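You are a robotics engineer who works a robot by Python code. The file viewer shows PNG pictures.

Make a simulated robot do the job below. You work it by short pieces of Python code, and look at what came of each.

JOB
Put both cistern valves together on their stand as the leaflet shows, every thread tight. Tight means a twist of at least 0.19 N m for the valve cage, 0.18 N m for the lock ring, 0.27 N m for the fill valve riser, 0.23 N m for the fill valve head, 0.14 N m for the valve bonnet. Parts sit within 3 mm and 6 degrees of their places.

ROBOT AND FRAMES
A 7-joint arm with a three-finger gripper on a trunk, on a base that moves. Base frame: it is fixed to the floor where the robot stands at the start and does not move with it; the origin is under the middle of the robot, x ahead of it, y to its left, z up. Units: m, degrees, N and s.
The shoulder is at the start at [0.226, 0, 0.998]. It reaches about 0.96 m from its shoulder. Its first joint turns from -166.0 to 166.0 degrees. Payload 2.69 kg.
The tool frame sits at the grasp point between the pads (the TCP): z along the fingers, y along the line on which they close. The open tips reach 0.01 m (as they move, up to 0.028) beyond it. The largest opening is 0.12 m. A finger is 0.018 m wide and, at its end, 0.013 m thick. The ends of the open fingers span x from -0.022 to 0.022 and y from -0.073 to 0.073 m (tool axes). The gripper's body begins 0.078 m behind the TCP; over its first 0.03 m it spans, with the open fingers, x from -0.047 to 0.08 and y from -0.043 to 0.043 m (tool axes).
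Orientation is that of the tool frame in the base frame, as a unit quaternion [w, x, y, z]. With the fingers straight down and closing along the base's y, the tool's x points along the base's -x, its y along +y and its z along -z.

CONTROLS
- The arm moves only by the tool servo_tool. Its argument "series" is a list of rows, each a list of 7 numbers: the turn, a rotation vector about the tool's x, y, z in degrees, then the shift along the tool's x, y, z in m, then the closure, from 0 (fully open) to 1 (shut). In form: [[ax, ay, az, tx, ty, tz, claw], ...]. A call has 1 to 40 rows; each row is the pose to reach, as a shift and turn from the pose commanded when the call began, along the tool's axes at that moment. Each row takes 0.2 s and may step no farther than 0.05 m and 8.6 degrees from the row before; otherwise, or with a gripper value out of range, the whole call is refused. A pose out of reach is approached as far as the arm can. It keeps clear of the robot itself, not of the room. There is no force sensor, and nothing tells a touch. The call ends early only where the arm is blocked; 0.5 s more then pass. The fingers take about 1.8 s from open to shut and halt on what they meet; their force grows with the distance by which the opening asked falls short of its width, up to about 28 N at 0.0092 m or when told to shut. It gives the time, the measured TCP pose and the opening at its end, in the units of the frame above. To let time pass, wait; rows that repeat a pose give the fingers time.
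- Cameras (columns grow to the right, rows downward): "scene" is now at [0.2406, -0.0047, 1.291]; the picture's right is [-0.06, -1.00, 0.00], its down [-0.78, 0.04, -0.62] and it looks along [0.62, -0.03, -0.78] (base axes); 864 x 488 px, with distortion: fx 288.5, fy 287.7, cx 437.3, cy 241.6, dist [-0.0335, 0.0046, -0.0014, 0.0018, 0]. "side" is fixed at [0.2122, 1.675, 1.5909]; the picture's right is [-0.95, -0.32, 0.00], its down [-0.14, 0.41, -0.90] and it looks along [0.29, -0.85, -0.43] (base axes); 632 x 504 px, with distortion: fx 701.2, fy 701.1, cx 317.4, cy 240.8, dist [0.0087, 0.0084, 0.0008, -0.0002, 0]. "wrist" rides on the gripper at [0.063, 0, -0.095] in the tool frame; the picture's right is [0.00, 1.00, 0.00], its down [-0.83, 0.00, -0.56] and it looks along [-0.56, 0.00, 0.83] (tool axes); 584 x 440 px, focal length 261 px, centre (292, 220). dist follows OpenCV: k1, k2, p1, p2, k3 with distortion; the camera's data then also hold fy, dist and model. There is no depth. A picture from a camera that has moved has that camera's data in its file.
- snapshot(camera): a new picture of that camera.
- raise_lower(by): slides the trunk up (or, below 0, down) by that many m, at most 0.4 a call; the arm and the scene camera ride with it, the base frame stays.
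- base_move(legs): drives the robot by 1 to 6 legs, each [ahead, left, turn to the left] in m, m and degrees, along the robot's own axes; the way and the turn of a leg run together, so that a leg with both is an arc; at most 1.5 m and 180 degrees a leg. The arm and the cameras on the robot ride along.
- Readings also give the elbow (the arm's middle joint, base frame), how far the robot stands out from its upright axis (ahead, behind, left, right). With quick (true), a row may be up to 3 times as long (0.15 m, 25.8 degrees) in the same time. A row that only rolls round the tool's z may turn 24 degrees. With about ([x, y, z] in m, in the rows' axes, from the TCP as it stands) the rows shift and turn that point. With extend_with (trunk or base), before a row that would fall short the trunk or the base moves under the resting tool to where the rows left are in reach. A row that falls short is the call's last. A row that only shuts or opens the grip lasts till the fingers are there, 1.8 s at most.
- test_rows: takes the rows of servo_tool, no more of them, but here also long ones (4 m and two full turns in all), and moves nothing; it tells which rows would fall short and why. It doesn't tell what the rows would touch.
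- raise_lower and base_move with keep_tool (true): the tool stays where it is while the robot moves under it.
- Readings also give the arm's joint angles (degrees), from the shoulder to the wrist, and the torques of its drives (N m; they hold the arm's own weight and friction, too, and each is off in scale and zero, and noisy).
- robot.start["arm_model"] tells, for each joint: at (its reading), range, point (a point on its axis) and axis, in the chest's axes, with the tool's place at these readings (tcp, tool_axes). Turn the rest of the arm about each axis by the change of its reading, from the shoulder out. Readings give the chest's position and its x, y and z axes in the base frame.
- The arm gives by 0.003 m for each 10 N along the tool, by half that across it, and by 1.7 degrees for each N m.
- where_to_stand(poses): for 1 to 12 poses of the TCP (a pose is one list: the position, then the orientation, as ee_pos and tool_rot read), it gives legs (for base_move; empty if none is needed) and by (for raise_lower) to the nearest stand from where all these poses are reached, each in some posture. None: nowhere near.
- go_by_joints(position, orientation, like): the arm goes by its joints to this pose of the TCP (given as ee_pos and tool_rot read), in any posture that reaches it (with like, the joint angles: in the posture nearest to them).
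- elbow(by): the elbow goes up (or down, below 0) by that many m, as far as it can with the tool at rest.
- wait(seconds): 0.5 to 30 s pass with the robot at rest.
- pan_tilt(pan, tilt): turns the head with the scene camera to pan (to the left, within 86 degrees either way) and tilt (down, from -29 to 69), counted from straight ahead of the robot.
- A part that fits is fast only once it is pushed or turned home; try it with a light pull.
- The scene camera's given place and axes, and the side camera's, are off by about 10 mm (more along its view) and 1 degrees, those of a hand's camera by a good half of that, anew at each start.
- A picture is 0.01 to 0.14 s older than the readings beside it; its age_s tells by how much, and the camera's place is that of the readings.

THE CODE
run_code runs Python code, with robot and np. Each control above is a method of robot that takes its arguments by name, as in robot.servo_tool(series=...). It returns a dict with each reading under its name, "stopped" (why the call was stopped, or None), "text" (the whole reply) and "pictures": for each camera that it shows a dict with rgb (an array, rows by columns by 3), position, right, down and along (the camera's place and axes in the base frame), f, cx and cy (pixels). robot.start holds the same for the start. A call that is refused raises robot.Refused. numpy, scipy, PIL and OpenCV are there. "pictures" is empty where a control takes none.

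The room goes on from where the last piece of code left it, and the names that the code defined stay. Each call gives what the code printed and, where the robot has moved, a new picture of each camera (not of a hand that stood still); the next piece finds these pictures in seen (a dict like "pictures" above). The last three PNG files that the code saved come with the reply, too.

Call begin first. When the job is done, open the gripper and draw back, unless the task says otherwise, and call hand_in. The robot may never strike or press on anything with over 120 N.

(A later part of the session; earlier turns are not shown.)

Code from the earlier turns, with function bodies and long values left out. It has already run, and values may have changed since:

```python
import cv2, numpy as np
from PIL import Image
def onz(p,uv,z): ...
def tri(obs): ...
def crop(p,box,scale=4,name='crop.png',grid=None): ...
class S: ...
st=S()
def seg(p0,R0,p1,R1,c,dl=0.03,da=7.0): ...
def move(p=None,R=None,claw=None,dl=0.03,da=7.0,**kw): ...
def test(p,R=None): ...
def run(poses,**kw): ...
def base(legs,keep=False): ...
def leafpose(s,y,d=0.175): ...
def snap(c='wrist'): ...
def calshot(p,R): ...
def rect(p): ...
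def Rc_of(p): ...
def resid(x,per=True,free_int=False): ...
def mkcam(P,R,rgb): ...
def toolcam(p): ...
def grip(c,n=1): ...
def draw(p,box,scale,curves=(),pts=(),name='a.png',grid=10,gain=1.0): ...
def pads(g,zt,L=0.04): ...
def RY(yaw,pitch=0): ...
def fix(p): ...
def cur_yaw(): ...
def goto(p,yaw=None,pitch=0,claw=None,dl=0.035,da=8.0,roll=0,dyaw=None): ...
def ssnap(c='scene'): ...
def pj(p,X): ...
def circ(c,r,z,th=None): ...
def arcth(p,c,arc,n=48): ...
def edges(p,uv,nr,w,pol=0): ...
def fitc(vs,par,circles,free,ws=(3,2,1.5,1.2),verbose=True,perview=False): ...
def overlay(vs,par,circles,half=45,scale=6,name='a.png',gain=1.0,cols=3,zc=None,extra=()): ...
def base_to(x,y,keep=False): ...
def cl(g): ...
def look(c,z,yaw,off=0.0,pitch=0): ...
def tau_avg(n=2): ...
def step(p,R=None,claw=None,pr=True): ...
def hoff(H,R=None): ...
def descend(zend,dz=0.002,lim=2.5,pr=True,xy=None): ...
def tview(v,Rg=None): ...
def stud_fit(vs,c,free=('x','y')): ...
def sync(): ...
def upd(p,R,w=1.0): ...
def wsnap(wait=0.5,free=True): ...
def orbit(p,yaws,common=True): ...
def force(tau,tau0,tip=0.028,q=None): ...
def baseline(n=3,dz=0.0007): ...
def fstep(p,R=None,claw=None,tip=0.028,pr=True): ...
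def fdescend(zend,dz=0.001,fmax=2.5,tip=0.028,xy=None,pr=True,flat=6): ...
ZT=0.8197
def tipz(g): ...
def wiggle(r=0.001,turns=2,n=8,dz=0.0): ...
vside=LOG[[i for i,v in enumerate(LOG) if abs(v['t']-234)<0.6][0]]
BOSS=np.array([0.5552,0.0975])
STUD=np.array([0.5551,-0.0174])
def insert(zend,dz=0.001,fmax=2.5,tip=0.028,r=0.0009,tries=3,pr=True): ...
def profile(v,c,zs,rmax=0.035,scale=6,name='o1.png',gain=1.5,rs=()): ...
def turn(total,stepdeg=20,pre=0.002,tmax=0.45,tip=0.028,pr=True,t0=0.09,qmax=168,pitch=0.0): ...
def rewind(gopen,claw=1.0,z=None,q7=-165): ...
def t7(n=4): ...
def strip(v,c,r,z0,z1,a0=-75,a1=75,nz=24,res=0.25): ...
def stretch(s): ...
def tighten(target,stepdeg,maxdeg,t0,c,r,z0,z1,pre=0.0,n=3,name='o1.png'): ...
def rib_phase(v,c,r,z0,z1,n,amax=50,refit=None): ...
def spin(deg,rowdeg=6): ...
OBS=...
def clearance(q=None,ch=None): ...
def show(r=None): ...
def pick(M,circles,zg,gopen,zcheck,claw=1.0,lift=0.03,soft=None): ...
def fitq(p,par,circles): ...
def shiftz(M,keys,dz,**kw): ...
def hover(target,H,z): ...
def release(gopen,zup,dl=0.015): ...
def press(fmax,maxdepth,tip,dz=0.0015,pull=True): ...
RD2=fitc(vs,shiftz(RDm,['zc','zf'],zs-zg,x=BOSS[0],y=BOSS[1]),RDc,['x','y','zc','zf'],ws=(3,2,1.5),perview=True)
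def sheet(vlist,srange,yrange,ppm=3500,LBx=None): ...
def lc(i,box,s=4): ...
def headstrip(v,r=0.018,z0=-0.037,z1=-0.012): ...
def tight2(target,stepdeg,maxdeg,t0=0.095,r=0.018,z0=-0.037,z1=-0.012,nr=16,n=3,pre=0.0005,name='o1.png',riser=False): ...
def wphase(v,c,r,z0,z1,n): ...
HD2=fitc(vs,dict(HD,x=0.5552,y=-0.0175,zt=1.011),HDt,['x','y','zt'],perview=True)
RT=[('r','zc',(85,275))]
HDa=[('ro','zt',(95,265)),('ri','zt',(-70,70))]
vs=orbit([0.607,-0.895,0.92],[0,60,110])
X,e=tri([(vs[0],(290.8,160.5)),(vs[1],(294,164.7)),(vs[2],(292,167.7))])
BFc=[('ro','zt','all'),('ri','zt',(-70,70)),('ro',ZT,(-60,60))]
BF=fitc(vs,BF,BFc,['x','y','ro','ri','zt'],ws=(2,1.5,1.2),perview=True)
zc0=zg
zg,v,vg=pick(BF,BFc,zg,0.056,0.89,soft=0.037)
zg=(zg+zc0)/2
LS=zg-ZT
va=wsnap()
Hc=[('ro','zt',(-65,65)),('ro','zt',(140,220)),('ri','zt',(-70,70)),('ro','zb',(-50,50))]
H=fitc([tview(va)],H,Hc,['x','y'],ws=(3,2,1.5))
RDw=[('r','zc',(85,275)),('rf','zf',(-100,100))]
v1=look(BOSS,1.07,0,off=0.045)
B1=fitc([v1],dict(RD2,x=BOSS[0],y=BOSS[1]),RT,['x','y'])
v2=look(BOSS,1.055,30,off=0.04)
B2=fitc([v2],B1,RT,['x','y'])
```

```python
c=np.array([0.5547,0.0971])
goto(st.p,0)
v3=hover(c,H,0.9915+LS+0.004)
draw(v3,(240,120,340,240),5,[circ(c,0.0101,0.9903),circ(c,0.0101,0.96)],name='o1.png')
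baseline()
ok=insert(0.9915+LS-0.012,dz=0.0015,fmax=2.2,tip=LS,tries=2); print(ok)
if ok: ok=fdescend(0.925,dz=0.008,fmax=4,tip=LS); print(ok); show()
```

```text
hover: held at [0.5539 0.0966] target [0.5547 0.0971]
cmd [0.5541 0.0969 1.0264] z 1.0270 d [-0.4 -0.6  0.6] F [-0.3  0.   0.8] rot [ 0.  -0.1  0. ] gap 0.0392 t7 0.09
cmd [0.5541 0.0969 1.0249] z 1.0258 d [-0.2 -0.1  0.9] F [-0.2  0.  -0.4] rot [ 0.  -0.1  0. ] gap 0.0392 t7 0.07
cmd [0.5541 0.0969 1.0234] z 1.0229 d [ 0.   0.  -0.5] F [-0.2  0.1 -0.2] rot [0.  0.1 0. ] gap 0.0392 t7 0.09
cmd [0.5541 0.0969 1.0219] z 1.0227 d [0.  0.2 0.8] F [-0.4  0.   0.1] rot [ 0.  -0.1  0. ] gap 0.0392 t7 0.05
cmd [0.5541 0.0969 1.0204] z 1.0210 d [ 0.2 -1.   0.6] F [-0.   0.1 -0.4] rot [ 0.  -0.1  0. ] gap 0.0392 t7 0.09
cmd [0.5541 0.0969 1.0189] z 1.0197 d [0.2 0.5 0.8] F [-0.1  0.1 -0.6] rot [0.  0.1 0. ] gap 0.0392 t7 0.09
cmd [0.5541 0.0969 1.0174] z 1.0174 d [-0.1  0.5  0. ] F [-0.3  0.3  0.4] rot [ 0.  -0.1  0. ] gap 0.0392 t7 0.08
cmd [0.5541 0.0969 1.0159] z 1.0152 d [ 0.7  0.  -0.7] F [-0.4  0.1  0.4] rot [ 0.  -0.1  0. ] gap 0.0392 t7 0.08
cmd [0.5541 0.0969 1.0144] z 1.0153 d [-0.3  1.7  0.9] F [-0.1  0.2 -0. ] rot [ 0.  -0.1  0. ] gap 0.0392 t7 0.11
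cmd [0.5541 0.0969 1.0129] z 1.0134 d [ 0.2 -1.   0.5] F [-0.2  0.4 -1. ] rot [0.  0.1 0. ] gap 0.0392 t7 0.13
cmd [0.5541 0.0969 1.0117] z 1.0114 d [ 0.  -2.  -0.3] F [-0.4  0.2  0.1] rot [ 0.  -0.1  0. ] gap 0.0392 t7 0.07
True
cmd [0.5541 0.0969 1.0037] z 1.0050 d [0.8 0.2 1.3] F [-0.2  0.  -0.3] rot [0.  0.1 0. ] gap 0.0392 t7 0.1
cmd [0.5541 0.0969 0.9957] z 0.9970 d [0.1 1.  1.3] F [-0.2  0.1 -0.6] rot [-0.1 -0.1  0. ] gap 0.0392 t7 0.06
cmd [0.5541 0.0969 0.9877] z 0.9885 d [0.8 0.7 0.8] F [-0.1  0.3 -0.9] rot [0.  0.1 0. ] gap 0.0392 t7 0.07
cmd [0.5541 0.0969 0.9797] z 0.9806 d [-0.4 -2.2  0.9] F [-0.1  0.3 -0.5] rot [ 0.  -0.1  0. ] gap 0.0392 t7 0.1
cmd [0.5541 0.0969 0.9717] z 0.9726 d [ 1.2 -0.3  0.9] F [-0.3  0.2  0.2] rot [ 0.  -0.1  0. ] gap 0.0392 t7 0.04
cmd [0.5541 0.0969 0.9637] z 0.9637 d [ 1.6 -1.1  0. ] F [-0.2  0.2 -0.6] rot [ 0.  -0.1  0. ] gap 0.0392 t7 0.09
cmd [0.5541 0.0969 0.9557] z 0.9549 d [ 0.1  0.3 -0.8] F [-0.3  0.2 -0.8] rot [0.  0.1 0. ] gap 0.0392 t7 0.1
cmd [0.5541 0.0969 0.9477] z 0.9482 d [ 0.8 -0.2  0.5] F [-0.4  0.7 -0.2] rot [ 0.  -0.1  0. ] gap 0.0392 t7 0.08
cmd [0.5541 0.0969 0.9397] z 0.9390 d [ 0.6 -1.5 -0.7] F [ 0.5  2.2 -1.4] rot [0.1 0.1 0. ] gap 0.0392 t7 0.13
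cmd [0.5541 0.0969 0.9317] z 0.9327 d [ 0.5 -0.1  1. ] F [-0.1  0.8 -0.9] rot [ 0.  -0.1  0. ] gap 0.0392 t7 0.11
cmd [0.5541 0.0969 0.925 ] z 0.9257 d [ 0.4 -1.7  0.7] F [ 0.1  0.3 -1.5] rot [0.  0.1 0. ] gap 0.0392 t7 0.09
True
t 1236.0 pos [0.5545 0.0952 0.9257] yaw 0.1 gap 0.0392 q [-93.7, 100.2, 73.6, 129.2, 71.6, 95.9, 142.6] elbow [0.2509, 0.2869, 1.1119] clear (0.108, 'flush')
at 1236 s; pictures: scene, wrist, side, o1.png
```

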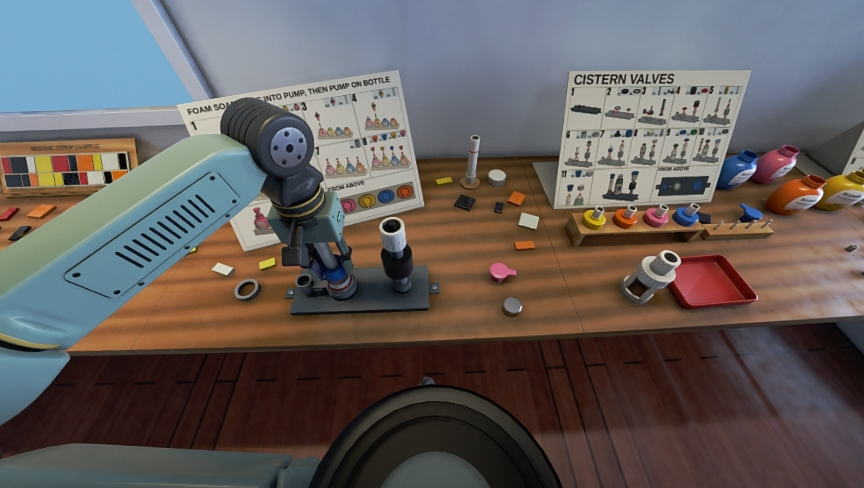

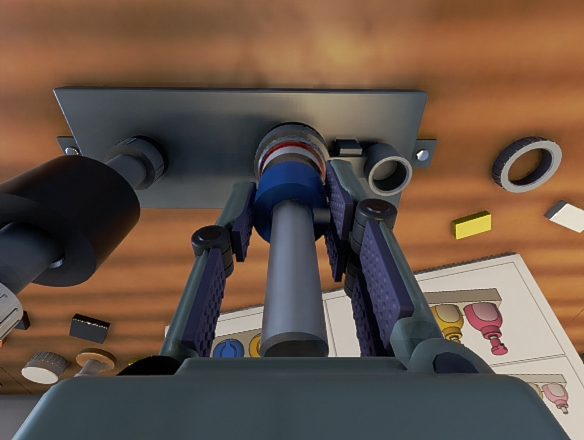

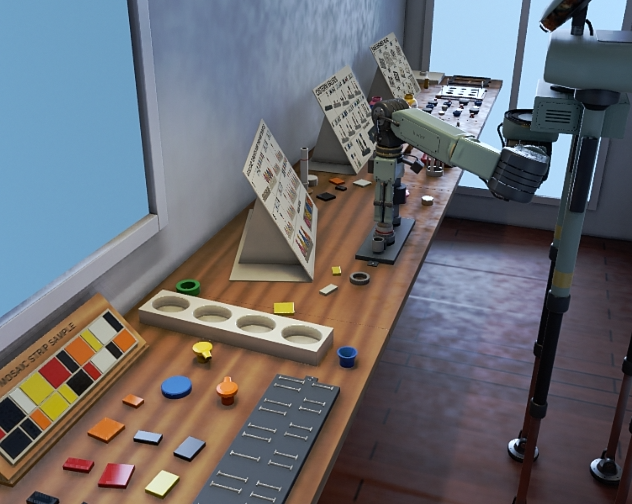

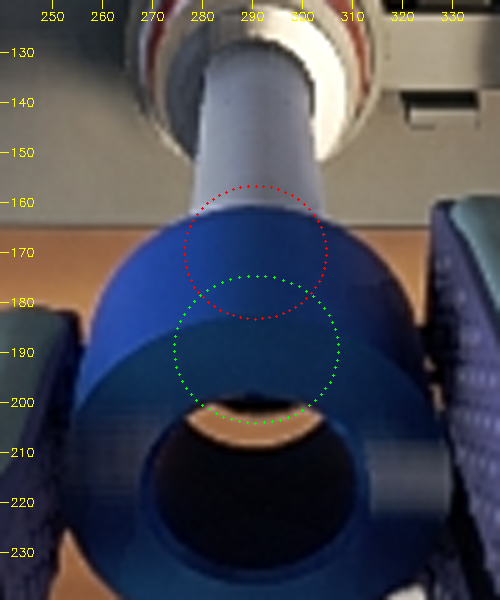

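```python
move(st.p+[0.0002,0.0003,0]); baseline(2)
ok=fdescend(0.913,dz=0.0015,fmax=6,tip=LS); zs=st.r['ee_pos'][2]; print('float bottom',zs-LS)
release(0.056,0.93); v=wsnap()
cb=(0.5549,0.0974)
draw(v,(230,110,350,250),5,[circ(cb,0.0202,0.8857,arcth(v,cb,(-80,80),40)),circ(cb,0.0202,0.8857+0.0273),circ(cb,0.0202,0.8777,arcth(v,cb,(-80,80),40))],name='o1.png',gain=1.4)
move([st.p[0],st.p[1],1.0],dl=0.012); move([st.p[0],st.p[1],1.09])
```

```text
cmd [0.5543 0.0972 0.9235] z 0.9247 d [ 0.2 -0.5  1.2] F [-0.3 -0.   0.1] rot [ 0.  -0.1  0. ] gap 0.0392 t7 0.1
cmd [0.5543 0.0972 0.922 ] z 0.9231 d [ 0.2 -0.6  1.1] F [0.5 0.  0. ] rot [ 0.  -0.1  0. ] gap 0.0392 t7 0.06
cmd [0.5543 0.0972 0.9205] z 0.9228 d [ 0.2 -0.6  2.3] F [-0.1  0.1  2. ] rot [ 0.  -0.1  0. ] gap 0.0392 t7 0.14
cmd [0.5543 0.0972 0.919 ] z 0.9228 d [ 0.2 -0.6  3.8] F [-0.6  0.   6.7] rot [ 0.  -0.2  0. ] gap 0.0392 t7 0.07
force stop at z 0.9228 [-0.6  0.   6.7]
float bottom 0.8906013060535418
at 1246 s; pictures: scene, wrist, side, o1.png
```

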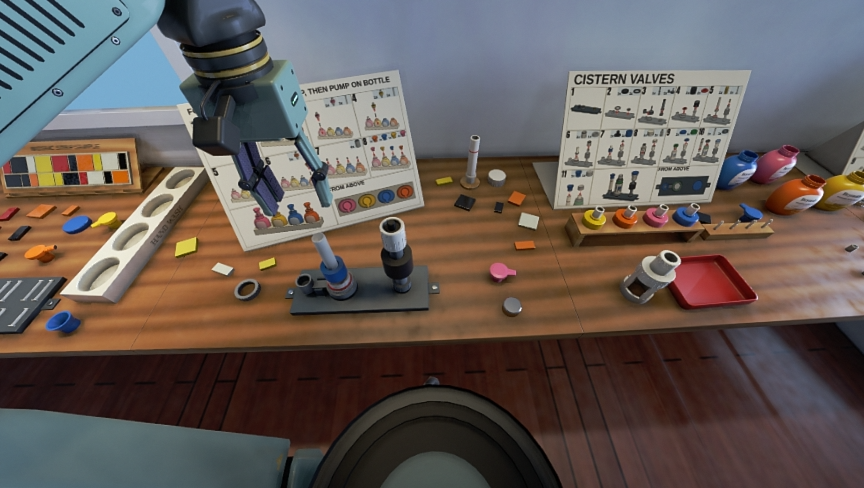

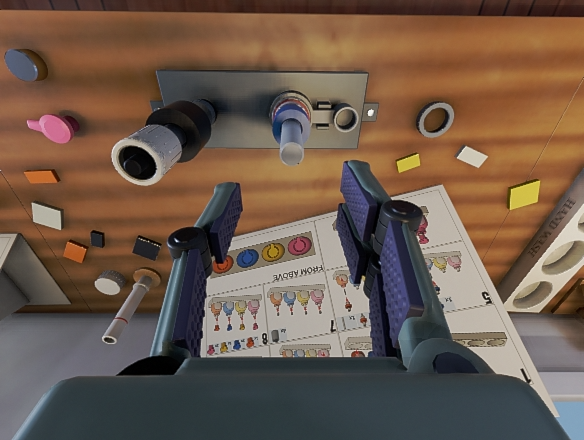

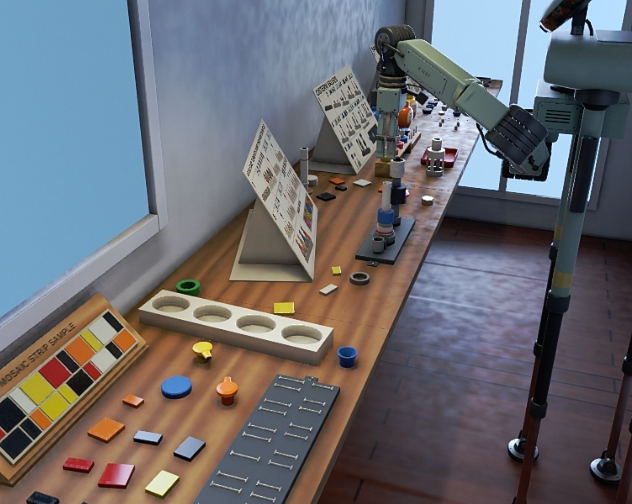

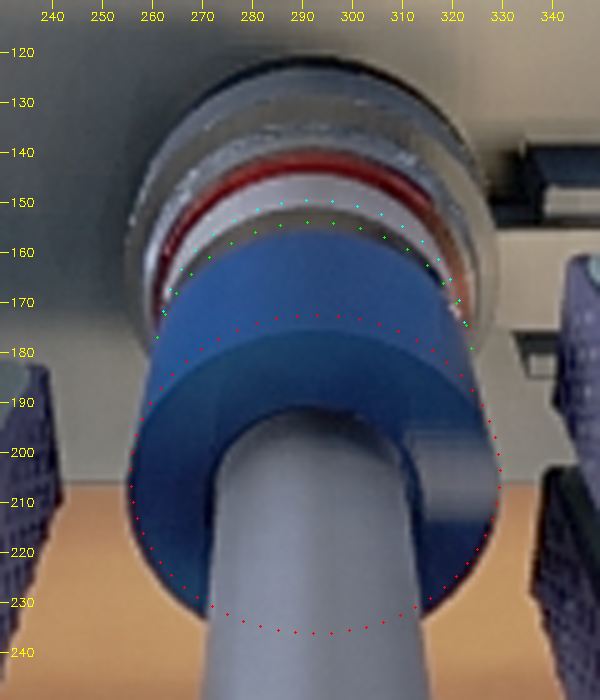

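```python
goto([0.46,0.0975,1.06],0,claw=0.0); base_to(-0.10,-0.06); 
goto([0.45,0.0975,1.0],0,pitch=-35); show()
goto([0.47,0.0975,0.905],0,pitch=-35); show(); vside=wsnap()
cb=(0.555,0.0975)
profile(vside,cb,(0.825,0.925),rmax=0.04,scale=7,name='o1.png',gain=1.4); None
```

```text
base [-0.0734, -0.0656, 0.2] stopped in leg 1: the robot was blocked (the scanner: something stands in the base's way); the commanded pose is now the measured one
t 1253.2 pos [0.4485 0.0973 1.0017] yaw -0.2 gap 0.12 q [-112.1, 87.3, 52.2, 146.6, 80.1, 84.1, 143.7] elbow [0.0418, 0.281, 1.0422] clear (0.237, 'flush')
STOPPED: None [('out of reach, approached as far as the arm can', 'row 1 (row 1: joint 4 at its end (1 is at the shoulder); short by 0.027 m and 0.0 degrees)')]
Traceback (most recent call last):
  File "code127", line 3, in <module>
    goto([0.47,0.0975,0.905],0,pitch=-35); show(); vside=wsnap()
    ~~~~^^^^^^^^^^^^^^^^^^^^^^^^^^^^^^^^^
  File "code18", line 24, in goto
    for i in range(0,n,m): r=run(poses[i:i+m])
                             ~~~^^^^^^^^^^^^^^
  File "code6", line 9, in run
    print('STOPPED:',r['stopped'],short); sync(); st.bad=True; raise RuntimeError('move did not finish')
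                                                               ^^^^^^^^^^^^^^^^^^^^^^^^^^^^^^^^^^^^^^^^^
RuntimeError: move did not finish
at 1254 s; pictures: scene, wrist, side
```

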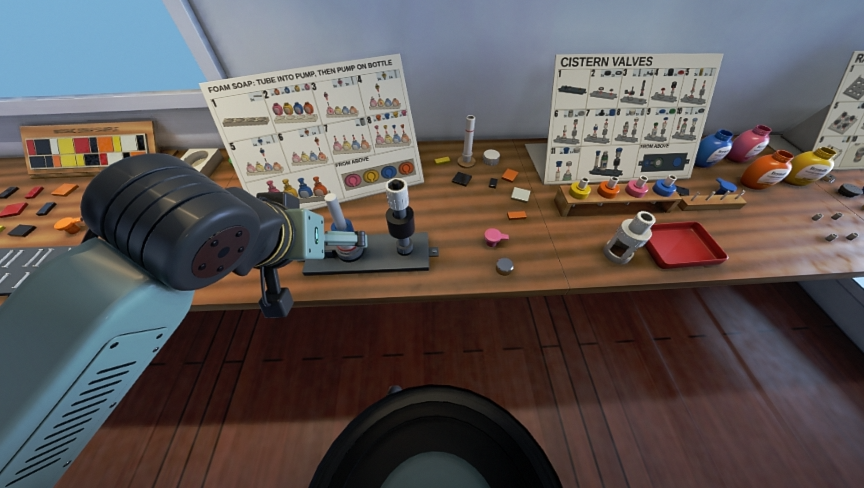

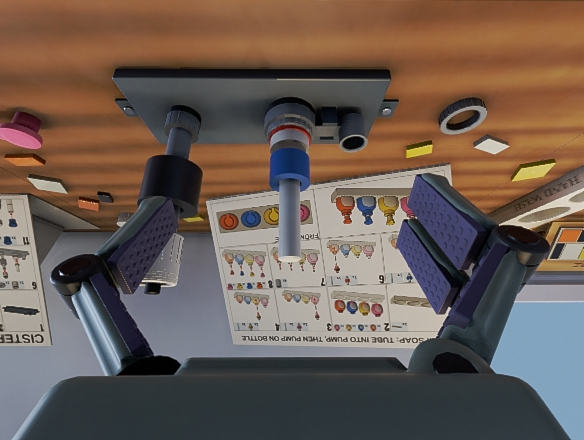

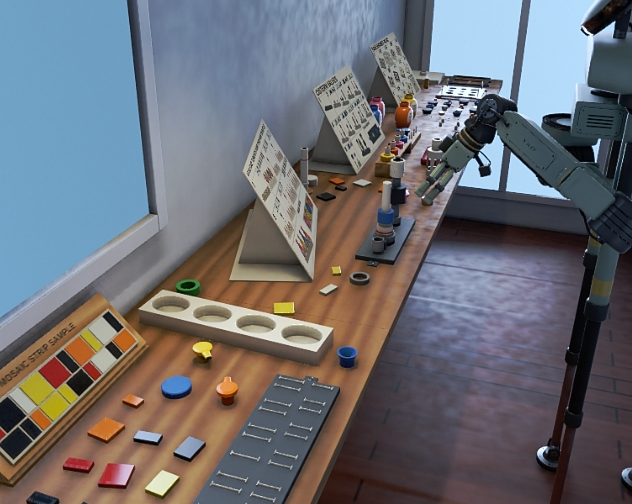

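```python
show(); st.bad=False
vside=wsnap()
cb=(0.555,0.0975)
A=profile(vside,cb,(0.82,1.0),rmax=0.035,scale=5,name=None,gain=1.4)
B=draw(vside,(245,85,335,265),5,[circ(cb,0.0202,z,arcth(vside,cb,(-90,90),40)) for z in (0.8777,0.8906,0.918)]+[circ(cb,0.0101,0.9903)],name=None,gain=1.4)
Image.fromarray(np.hstack([A[:900],B[:900]])).save('o1.png')
```

```text
t 1253.7 pos [0.4512 0.0988 0.9975] yaw -0.2 gap 0.12 q [-112.0, 87.0, 53.1, 146.6, 81.0, 83.9, 143.9] elbow [0.044, 0.2823, 1.0387] clear (0.232, 'flush')
at 1254 s; pictures: scene, wrist, side, o1.png
```

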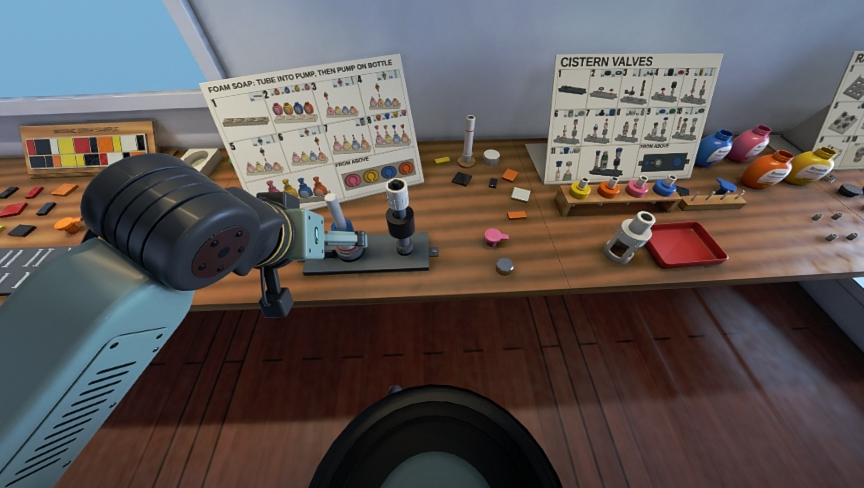

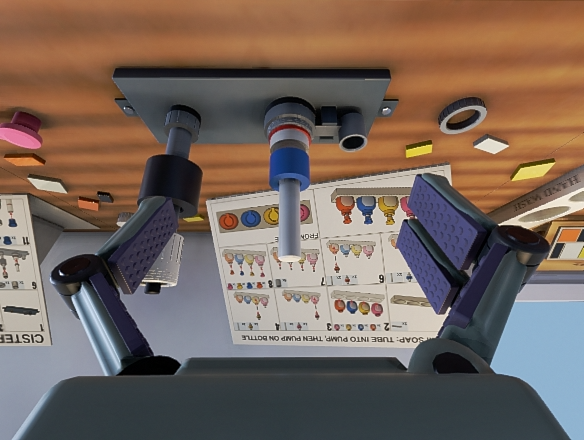

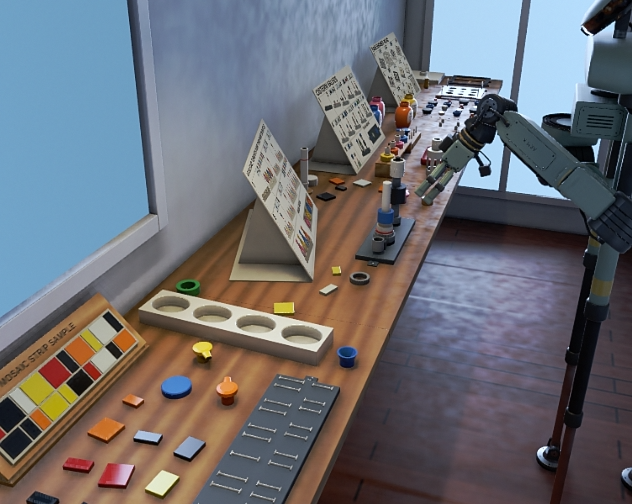

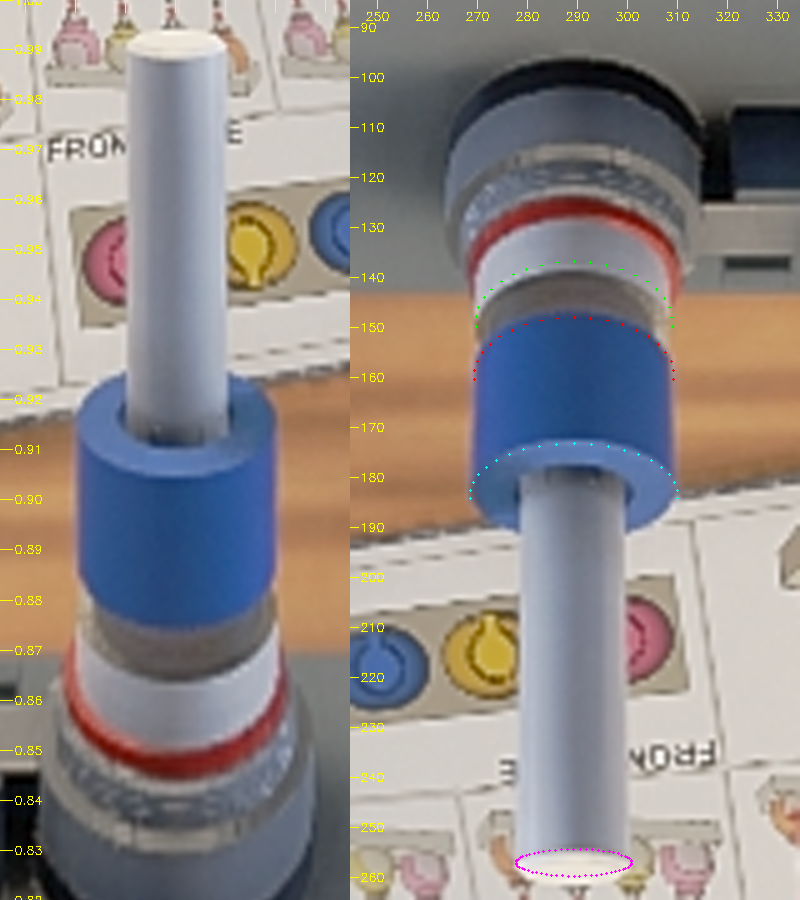

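```python
goto([0.47,0.0975,1.03],0,pitch=-25); goto([0.46,0.06,1.09],0,pitch=0,claw=cl(0.062)); show()
base_to(0.05,-0.46); show()
goto([0.62,-0.28,1.08],15); goto([0.84,-0.25,1.06],15); show()
va=wsnap(); goto([0.84,-0.25,1.06],75); vb=wsnap(); show()
Image.fromarray(np.hstack([va['rgb'],vb['rgb']])).save('o1.png')
```

```text
t 1257.1 pos [0.4598 0.0612 1.089 ] yaw 0.2 gap 0.0618 q [-88.2, 111.8, 54.7, 116.8, 52.6, 108.0, 138.2] elbow [0.1956, 0.2646, 1.1889] clear (0.261, 'fill')
base [0.0459, -0.4585, -0.6] None
t 1260.8 pos [ 0.5818 -0.3427  1.0891] yaw -0.6 gap 0.0618 q [-88.3, 111.8, 54.7, 116.8, 52.6, 108.1, 138.3] elbow [0.3197, -0.1337, 1.1917] clear (0.173, 'cage')
t 1263.8 pos [ 0.8404 -0.2467  1.0611] yaw 15.2 gap 0.0618 q [-53.7, 111.9, 81.4, 59.8, 74.3, 108.1, 154.1] elbow [0.5008, -0.2167, 1.1784] clear (0.154, 'cage')
t 1265.9 pos [ 0.84   -0.249   1.0623] yaw 74.7 gap 0.0618 q [-54.1, 114.2, 85.2, 60.3, 70.8, 105.7, 94.7] elbow [0.4959, -0.2164, 1.1864] clear (0.156, 'cage')
at 1266 s; pictures: scene, wrist, side, o1.png
```

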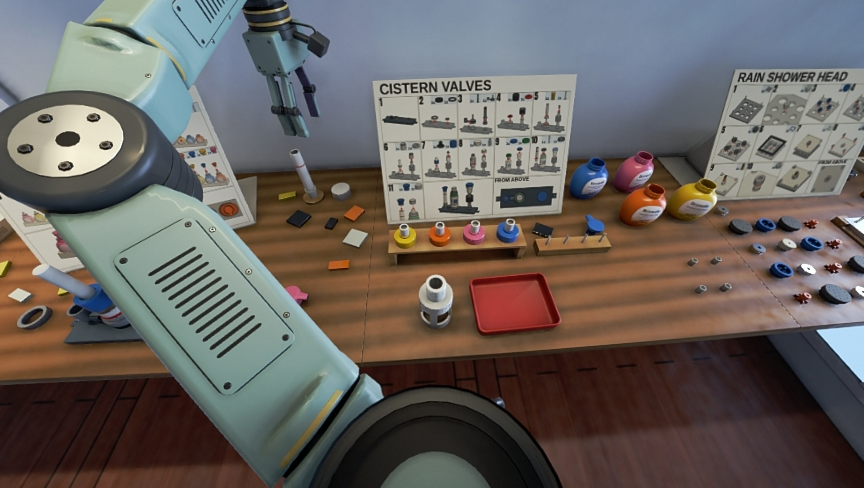

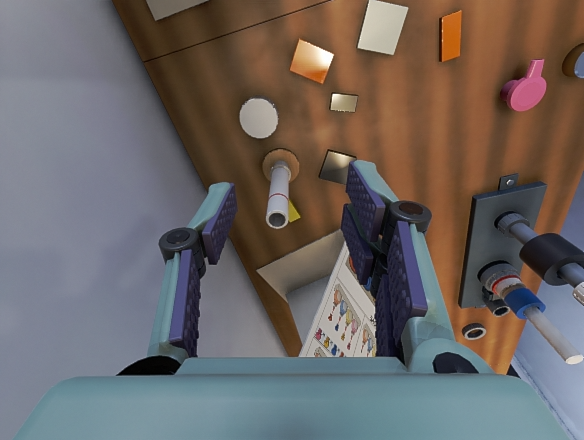

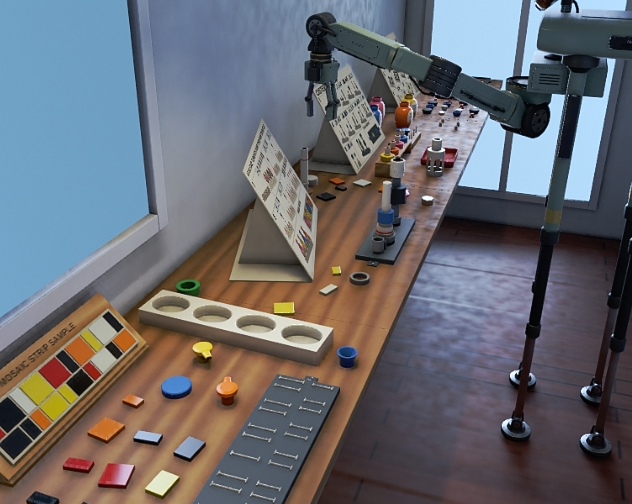

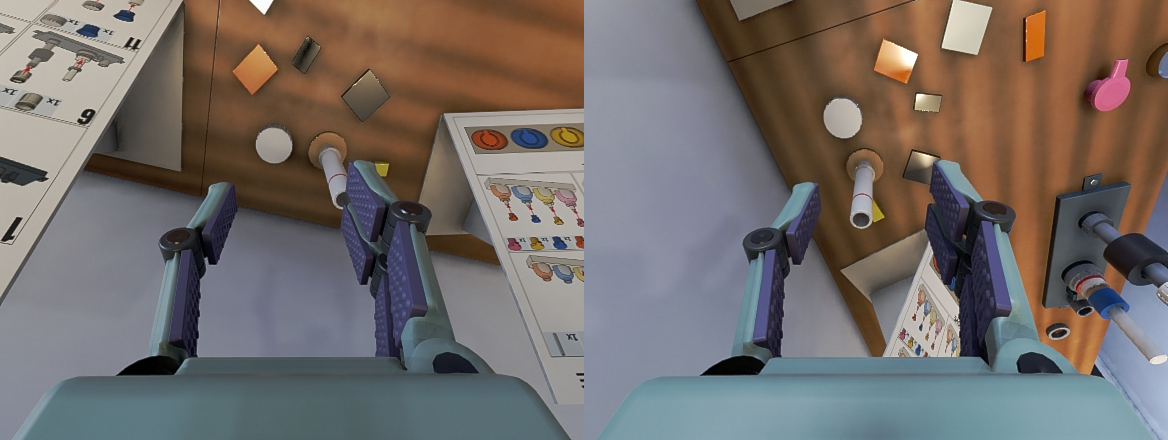

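```python
vt=orbit([0.866,-0.188,1.045],[110,60,10]); show()
Image.fromarray(np.hstack([crop(v,(255,95,335,205),5,None,10) for v in vt])).save('o1.png')
```

```text
t 1273.2 pos [ 0.8671 -0.1881  1.0469] yaw 10.0 gap 0.0618 q [-48.1, 110.7, 86.6, 42.7, 78.3, 107.3, 172.5] elbow [0.5263, -0.2389, 1.1693] clear (0.144, 'cage')
at 1273 s; pictures: scene, wrist, side, o1.png
```

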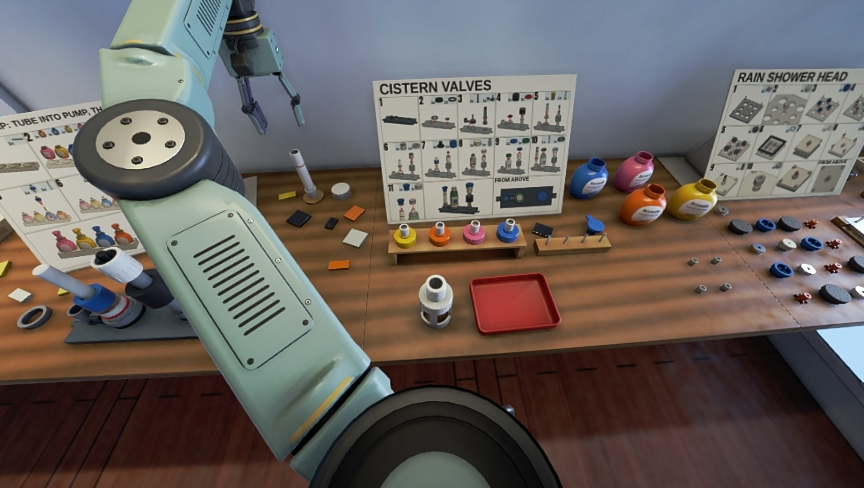

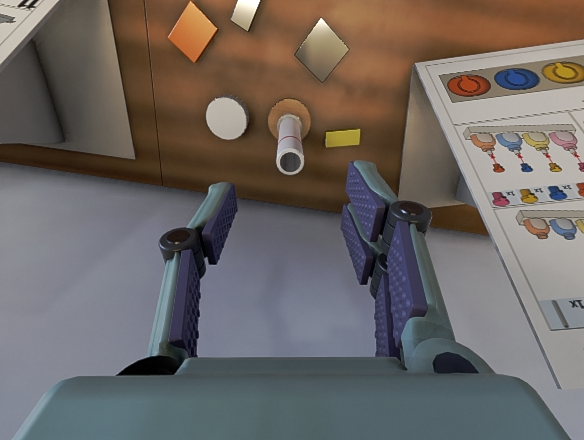

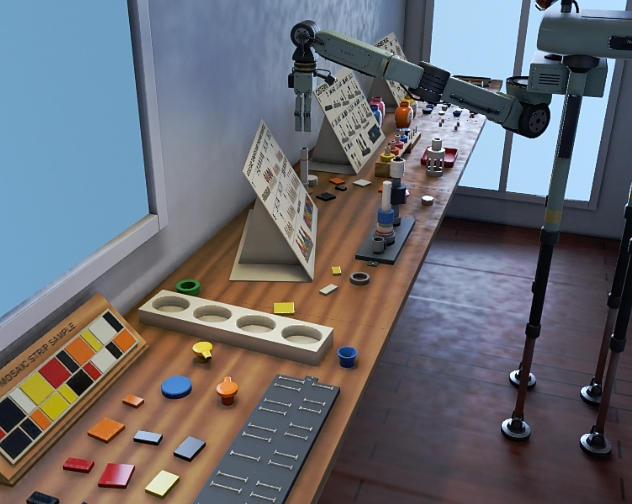

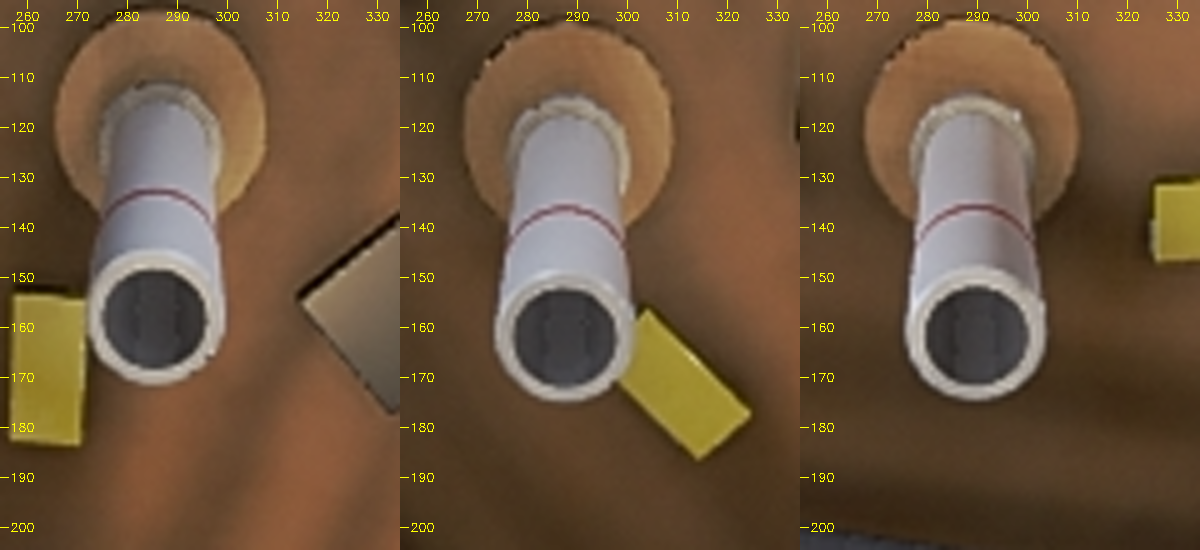

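```python
X,e=tri([(vt[0],(285.7,158)),(vt[1],(287.3,161.7)),(vt[2],(289.8,161.4))]);print(X,e)
TB=dict(x=X[0],y=X[1],ro=0.0102,ri=0.0077,zt=X[2])
TBc=[('ro','zt',(95,265)),('ri','zt','all')]
TB=fitc(vt,TB,TBc,['x','y','ro','ri','zt'],ws=(2,1.5,1.2),perview=True)
overlay(vt,TB,TBc,half=40,scale=5,name='o1.png')
Xb=onz(vt[2],(227,119),0.842); print(Xb)
BN=dict(x=Xb[0],y=Xb[1],r=0.021,zt=0.842)
BNc=[('r','zt',(100,260))]
BN=fitc([va,vb]+vt[1:],BN,[('r','zt','all')],['x','y','r','zt'],ws=(2,1.5,1.2),perview=True)
overlay([va,vb]+vt[1:],BN,[('r','zt','all')],half=32,scale=5,name='o2.png',cols=4)
print('distance',np.hypot(TB['x']-BN['x'],TB['y']-BN['y']),np.degrees(np.arctan2(TB['y']-BN['y'],TB['x']-BN['x'])))
```

```text
[ 0.8698 -0.1878  0.957 ] [array([0.2, 0.1]), array([-0.1, -0.7]), array([0.5, 0.6])]
{'x': 0.87, 'y': -0.1873, 'ro': 0.0107, 'ri': 0.0081, 'zt': 0.9571} n 214 med px 0.09 [[0.1, -0.0, -0.1], [0.1, 0.4, 0.2], [-0.2, -0.9, -0.1]]
[ 0.8759 -0.2594  0.842 ]
{'x': 0.8749, 'y': -0.2593, 'r': 0.0225, 'zt': 0.8475} n 186 med px 0.12 [[0.0, 0.4, -0.0], [-0.0, -1.5, -0.1], [0.3, 0.1, 0.1], [-0.2, -0.2, 0.0]]
distance 0.07218538624218775 93.91553446345175
at 1273 s; pictures: o1.png, o2.png
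```

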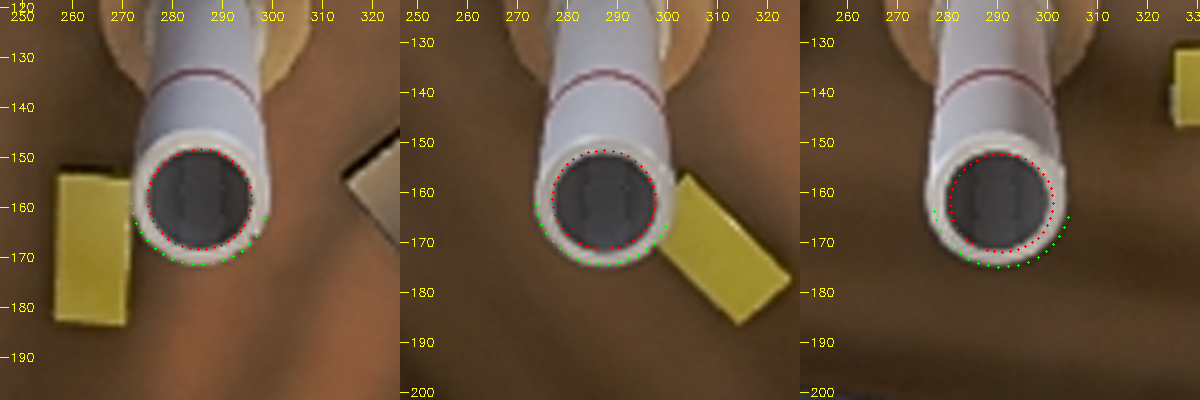

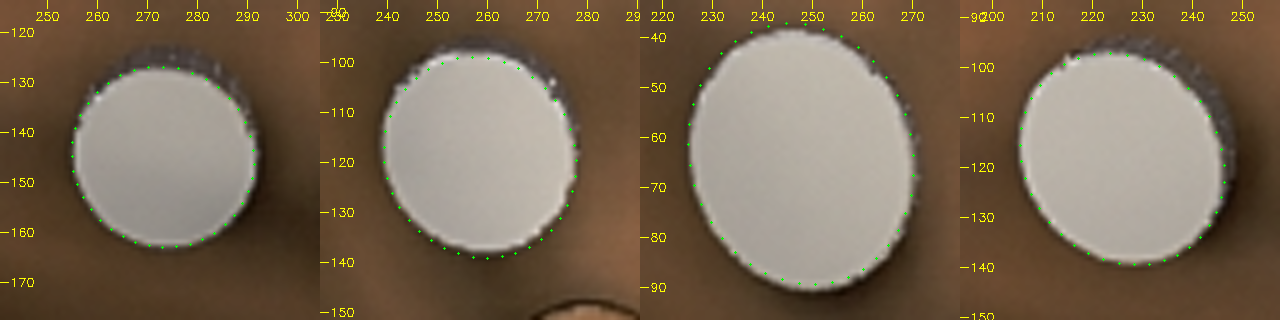

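```python
OBS['tube']=((0.87,-0.1875),0.011,0.958)
goto([BN['x'],BN['y'],1.03],94); show()
goto([BN['x'],BN['y'],0.95],94); v1=wsnap(); 
goto([BN['x'],BN['y'],0.905],94); v2=wsnap(); show()
BNc=[('r','zt',(100,260)),('rb',ZT,(-60,60)),('r','zt',(-60,60))]
BN=fitc([va,vb,vt[2],v1,v2],dict(BN,zt=0.843,r=0.0227,rb=0.0227),BNc,['x','y','r','zt','rb'],ws=(2,1.5,1.2),perview=True)
overlay([v1,v2],BN,BNc,half=50,scale=6,name='o1.png',gain=1.3); None
```

```text
t 1276.4 pos [ 0.8749 -0.2593  1.0294] yaw 94.0 gap 0.0618 q [-48.3, 111.7, 89.0, 54.6, 72.7, 102.9, 77.0] elbow [0.5265, -0.2394, 1.1738] clear (0.145, 'cage')
t 1279.2 pos [ 0.8737 -0.2583  0.9051] yaw 94.0 gap 0.0618 q [-53.0, 103.0, 92.9, 66.9, 77.1, 92.2, 71.7] elbow [0.5168, -0.2064, 1.1156] clear (0.114, 'fill')
{'x': 0.8762, 'y': -0.26, 'r': 0.0228, 'zt': 0.8432, 'rb': 0.0223} n 283 med px 0.12 [[0.0, 1.1, 0.0], [-0.6, -0.0, -0.1], [-0.5, -0.4, 0.1], [0.2, 0.2, 0.1], [0.3, -0.1, -0.3]]
at 1279 s; pictures: scene, wrist, side, o1.png
```

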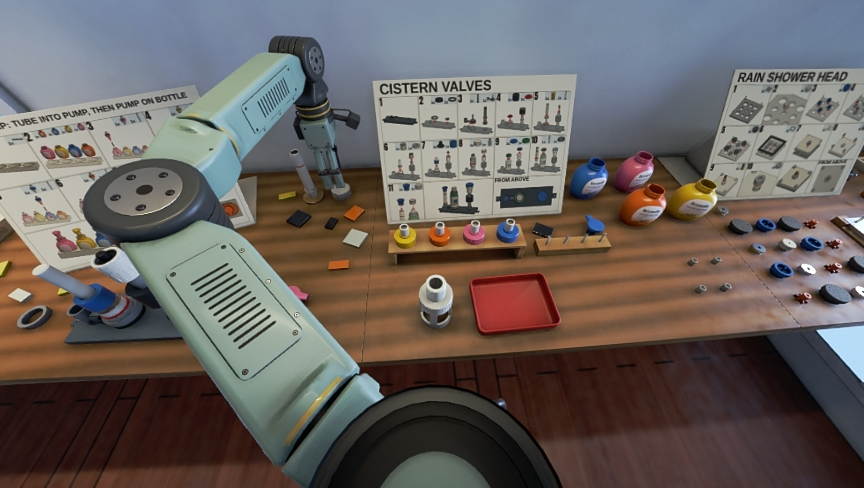

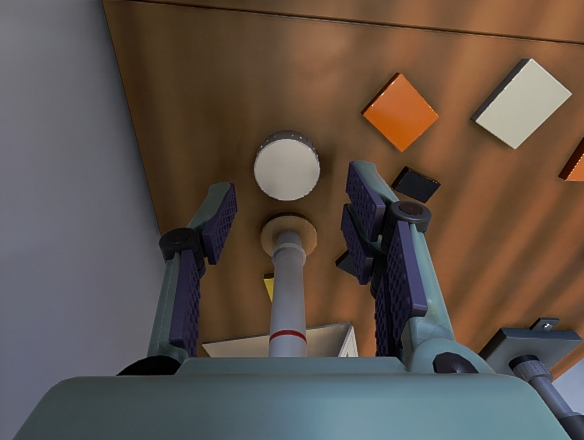

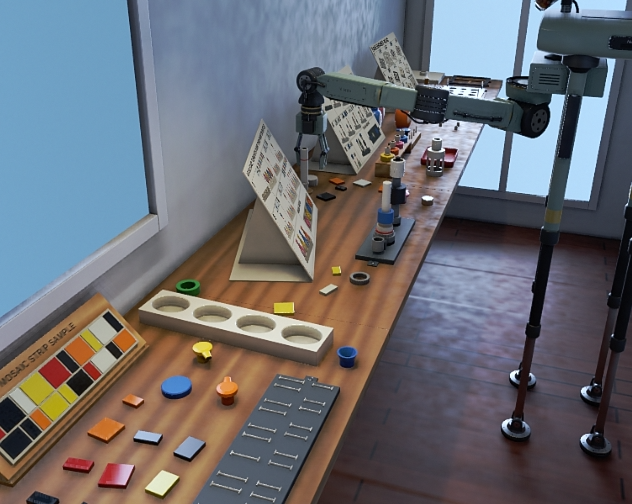

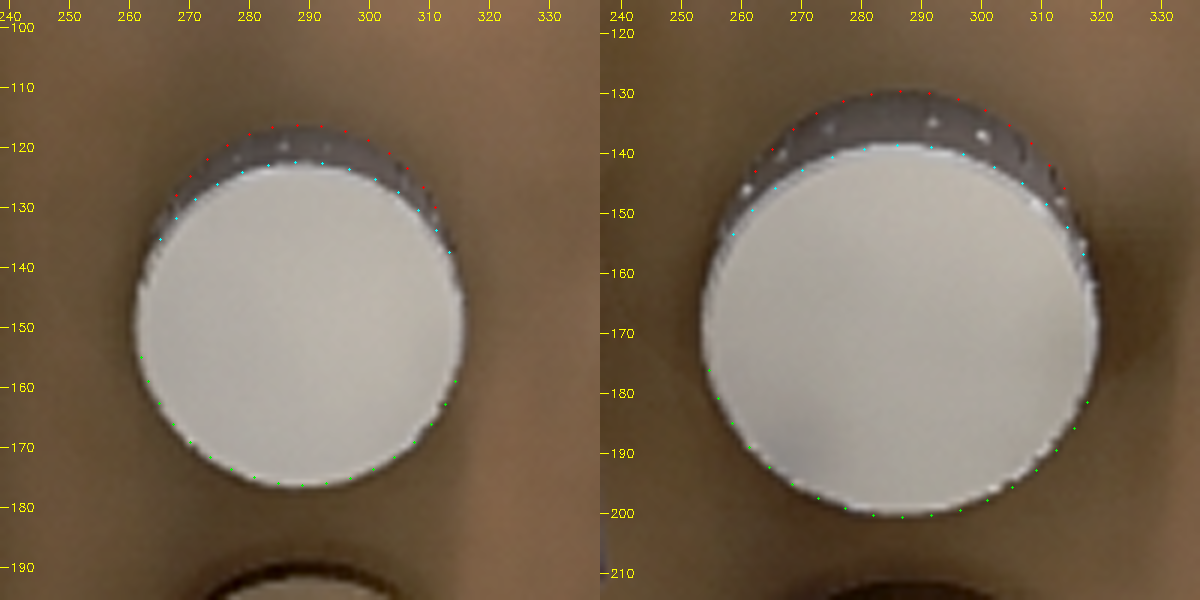

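```python
zg=ZT+0.006+tipz(0.045); zc0=zg
zg,v,vg=pick(BN,BNc,zg,0.062,0.882,soft=0.043)
zg=(zg+zc0)/2; LS=zg-ZT; va=wsnap(); print('LS',LS); show()
Hc=[('r','zt',(-65,65)),('r','zt',(130,230)),('rb','zb',(-50,50))]
H=dict(BN,x=0,y=0,zt=BN['zt']-zg,zb=-LS)
Hg=fitc([tview(vg)],H,Hc,['x','y'],ws=(3,2,1.5))
H=fitc([tview(va)],H,Hc,['x','y'],ws=(3,2,1.5))
Image.fromarray(np.hstack([overlay([tview(x)],H,Hc,half=60,scale=5,name=None,gain=1.3) for x in (vg,va)])).save('o1.png')
move(st.p+[0,-0.005,0.06]); move([st.p[0],st.p[1],1.04]); show()
```

```text
check offset mm [ 0.4 -0.3] edge score 0.98 gap 0.0618
at grip height: part - tcp mm [-1.  -0.8] edge score 1.00
gripped at z 0.8548 gap 0.0454
LS 0.03500388126911502
t 1286.7 pos [ 0.8761 -0.2604  0.8842] yaw 94.0 gap 0.0454 q [-52.5, 101.4, 94.1, 66.6, 78.1, 91.1, 71.7] elbow [0.5207, -0.2062, 1.109] clear (0.109, 'fill')
{'x': -0.0003, 'y': 0.0003, 'r': 0.0228, 'zt': np.float64(-0.0115), 'rb': 0.0223, 'zb': np.float64(-0.035)} n 46 med px 0.23 
{'x': -0.0003, 'y': 0.0003, 'r': 0.0228, 'zt': np.float64(-0.0115), 'rb': 0.0223, 'zb': np.float64(-0.035)} n 46 med px 0.26 
t 1289.0 pos [ 0.8783 -0.2669  1.039 ] yaw 94.0 gap 0.0454 q [-46.7, 112.2, 88.7, 52.7, 72.8, 104.4, 77.1] elbow [0.5307, -0.2464, 1.1786] clear (0.144, 'cage')
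at 1289 s; pictures: scene, wrist, side, o1.png
```

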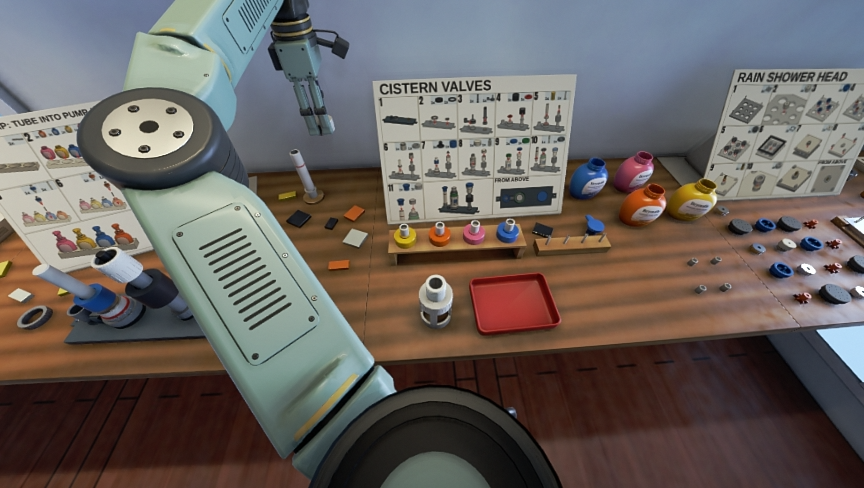

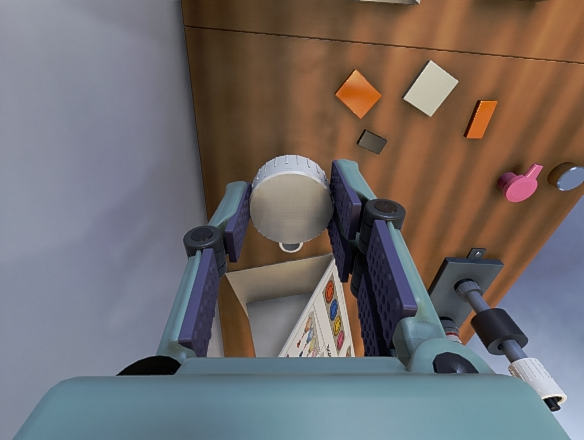

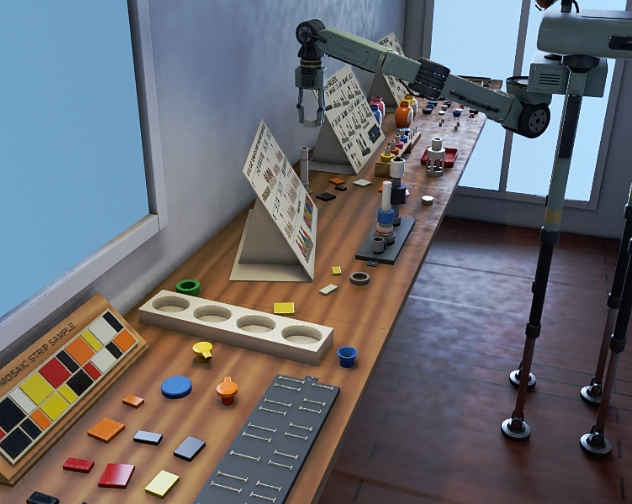

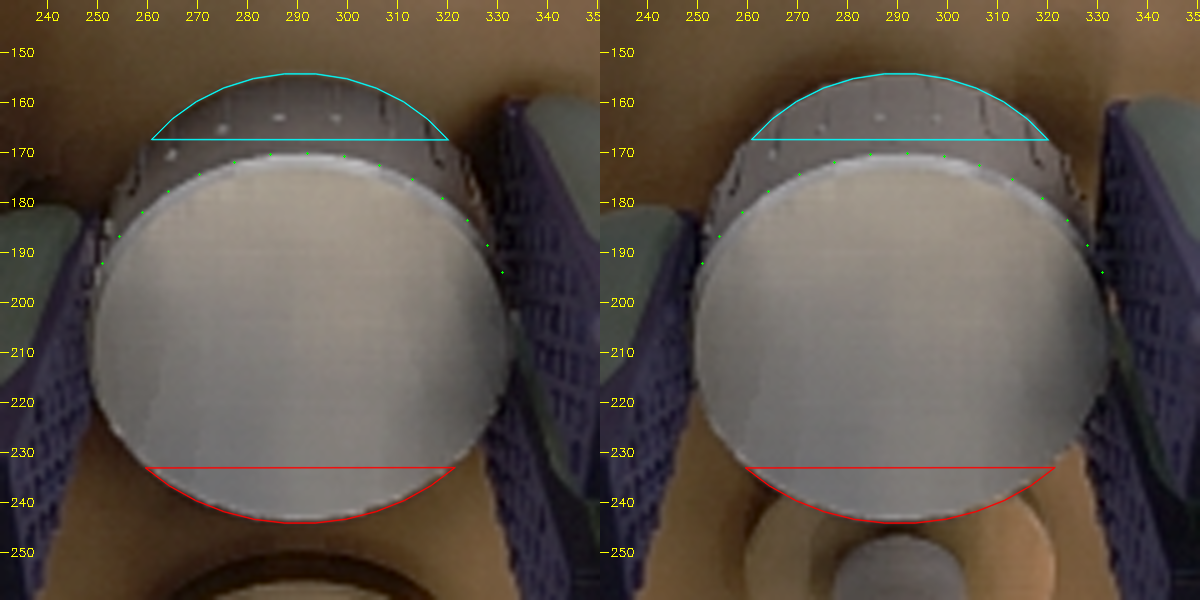

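```python
goto([0.75,-0.25,1.08],94); goto([0.58,-0.27,1.095],94); goto(st.p,dyaw=176); show()
base_to(0.02,-0.285); show()
v1=look(STUD,1.085,270,off=0.05); show()
A1=fitc([v1],dict(HD2,zt=1.0118),HDa,['x','y'])
v2=look(STUD,1.078,312,off=0.045); show()
A2=fitc([v2],A1,HDa,['x','y'])
Image.fromarray(np.hstack([overlay([v1],A1,HDa,half=50,scale=6,name=None),overlay([v2],A2,HDa,half=50,scale=6,name=None)])).save('o1.png')
```

```text
t 1294.5 pos [ 0.5796 -0.2689  1.0942] yaw -90.0 gap 0.0454 q [-96.0, 112.1, 57.2, 111.3, 55.4, 109.1, -118.5] elbow [0.2746, -0.1364, 1.1918] clear (0.173, 'cage')
base [0.0239, -0.2892, 0.3] None
t 1296.7 pos [ 0.5531 -0.0933  1.0941] yaw -89.7 gap 0.0454 q [-96.0, 112.1, 57.1, 111.3, 55.4, 109.1, -118.3] elbow [0.2441, 0.0385, 1.1914] clear (0.217, 'fill')
t 1298.5 pos [ 0.5546 -0.0684  1.0881] yaw -90.2 gap 0.0454 q [-96.8, 110.7, 58.5, 109.9, 58.2, 109.7, -114.5] elbow [0.239, 0.0439, 1.1853] clear (0.21, 'fill')
{'x': 0.5555, 'y': -0.0183, 'ro': 0.0178, 'ri': 0.0138, 'zt': 1.0118, 'rb': 0.0178} n 42 med px 0.15 
t 1300.7 pos [ 0.584  -0.0514  1.0812] yaw -48.4 gap 0.0454 q [-93.8, 112.1, 63.2, 104.5, 60.5, 107.9, -152.5] elbow [0.259, 0.04, 1.1884] clear (0.199, 'fill')
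{'x': 0.5547, 'y': -0.0176, 'ro': 0.0178, 'ri': 0.0138, 'zt': 1.0118, 'rb': 0.0178} n 41 med px 0.19
at 1301 s; pictures: scene, wrist, side, o1.png
```

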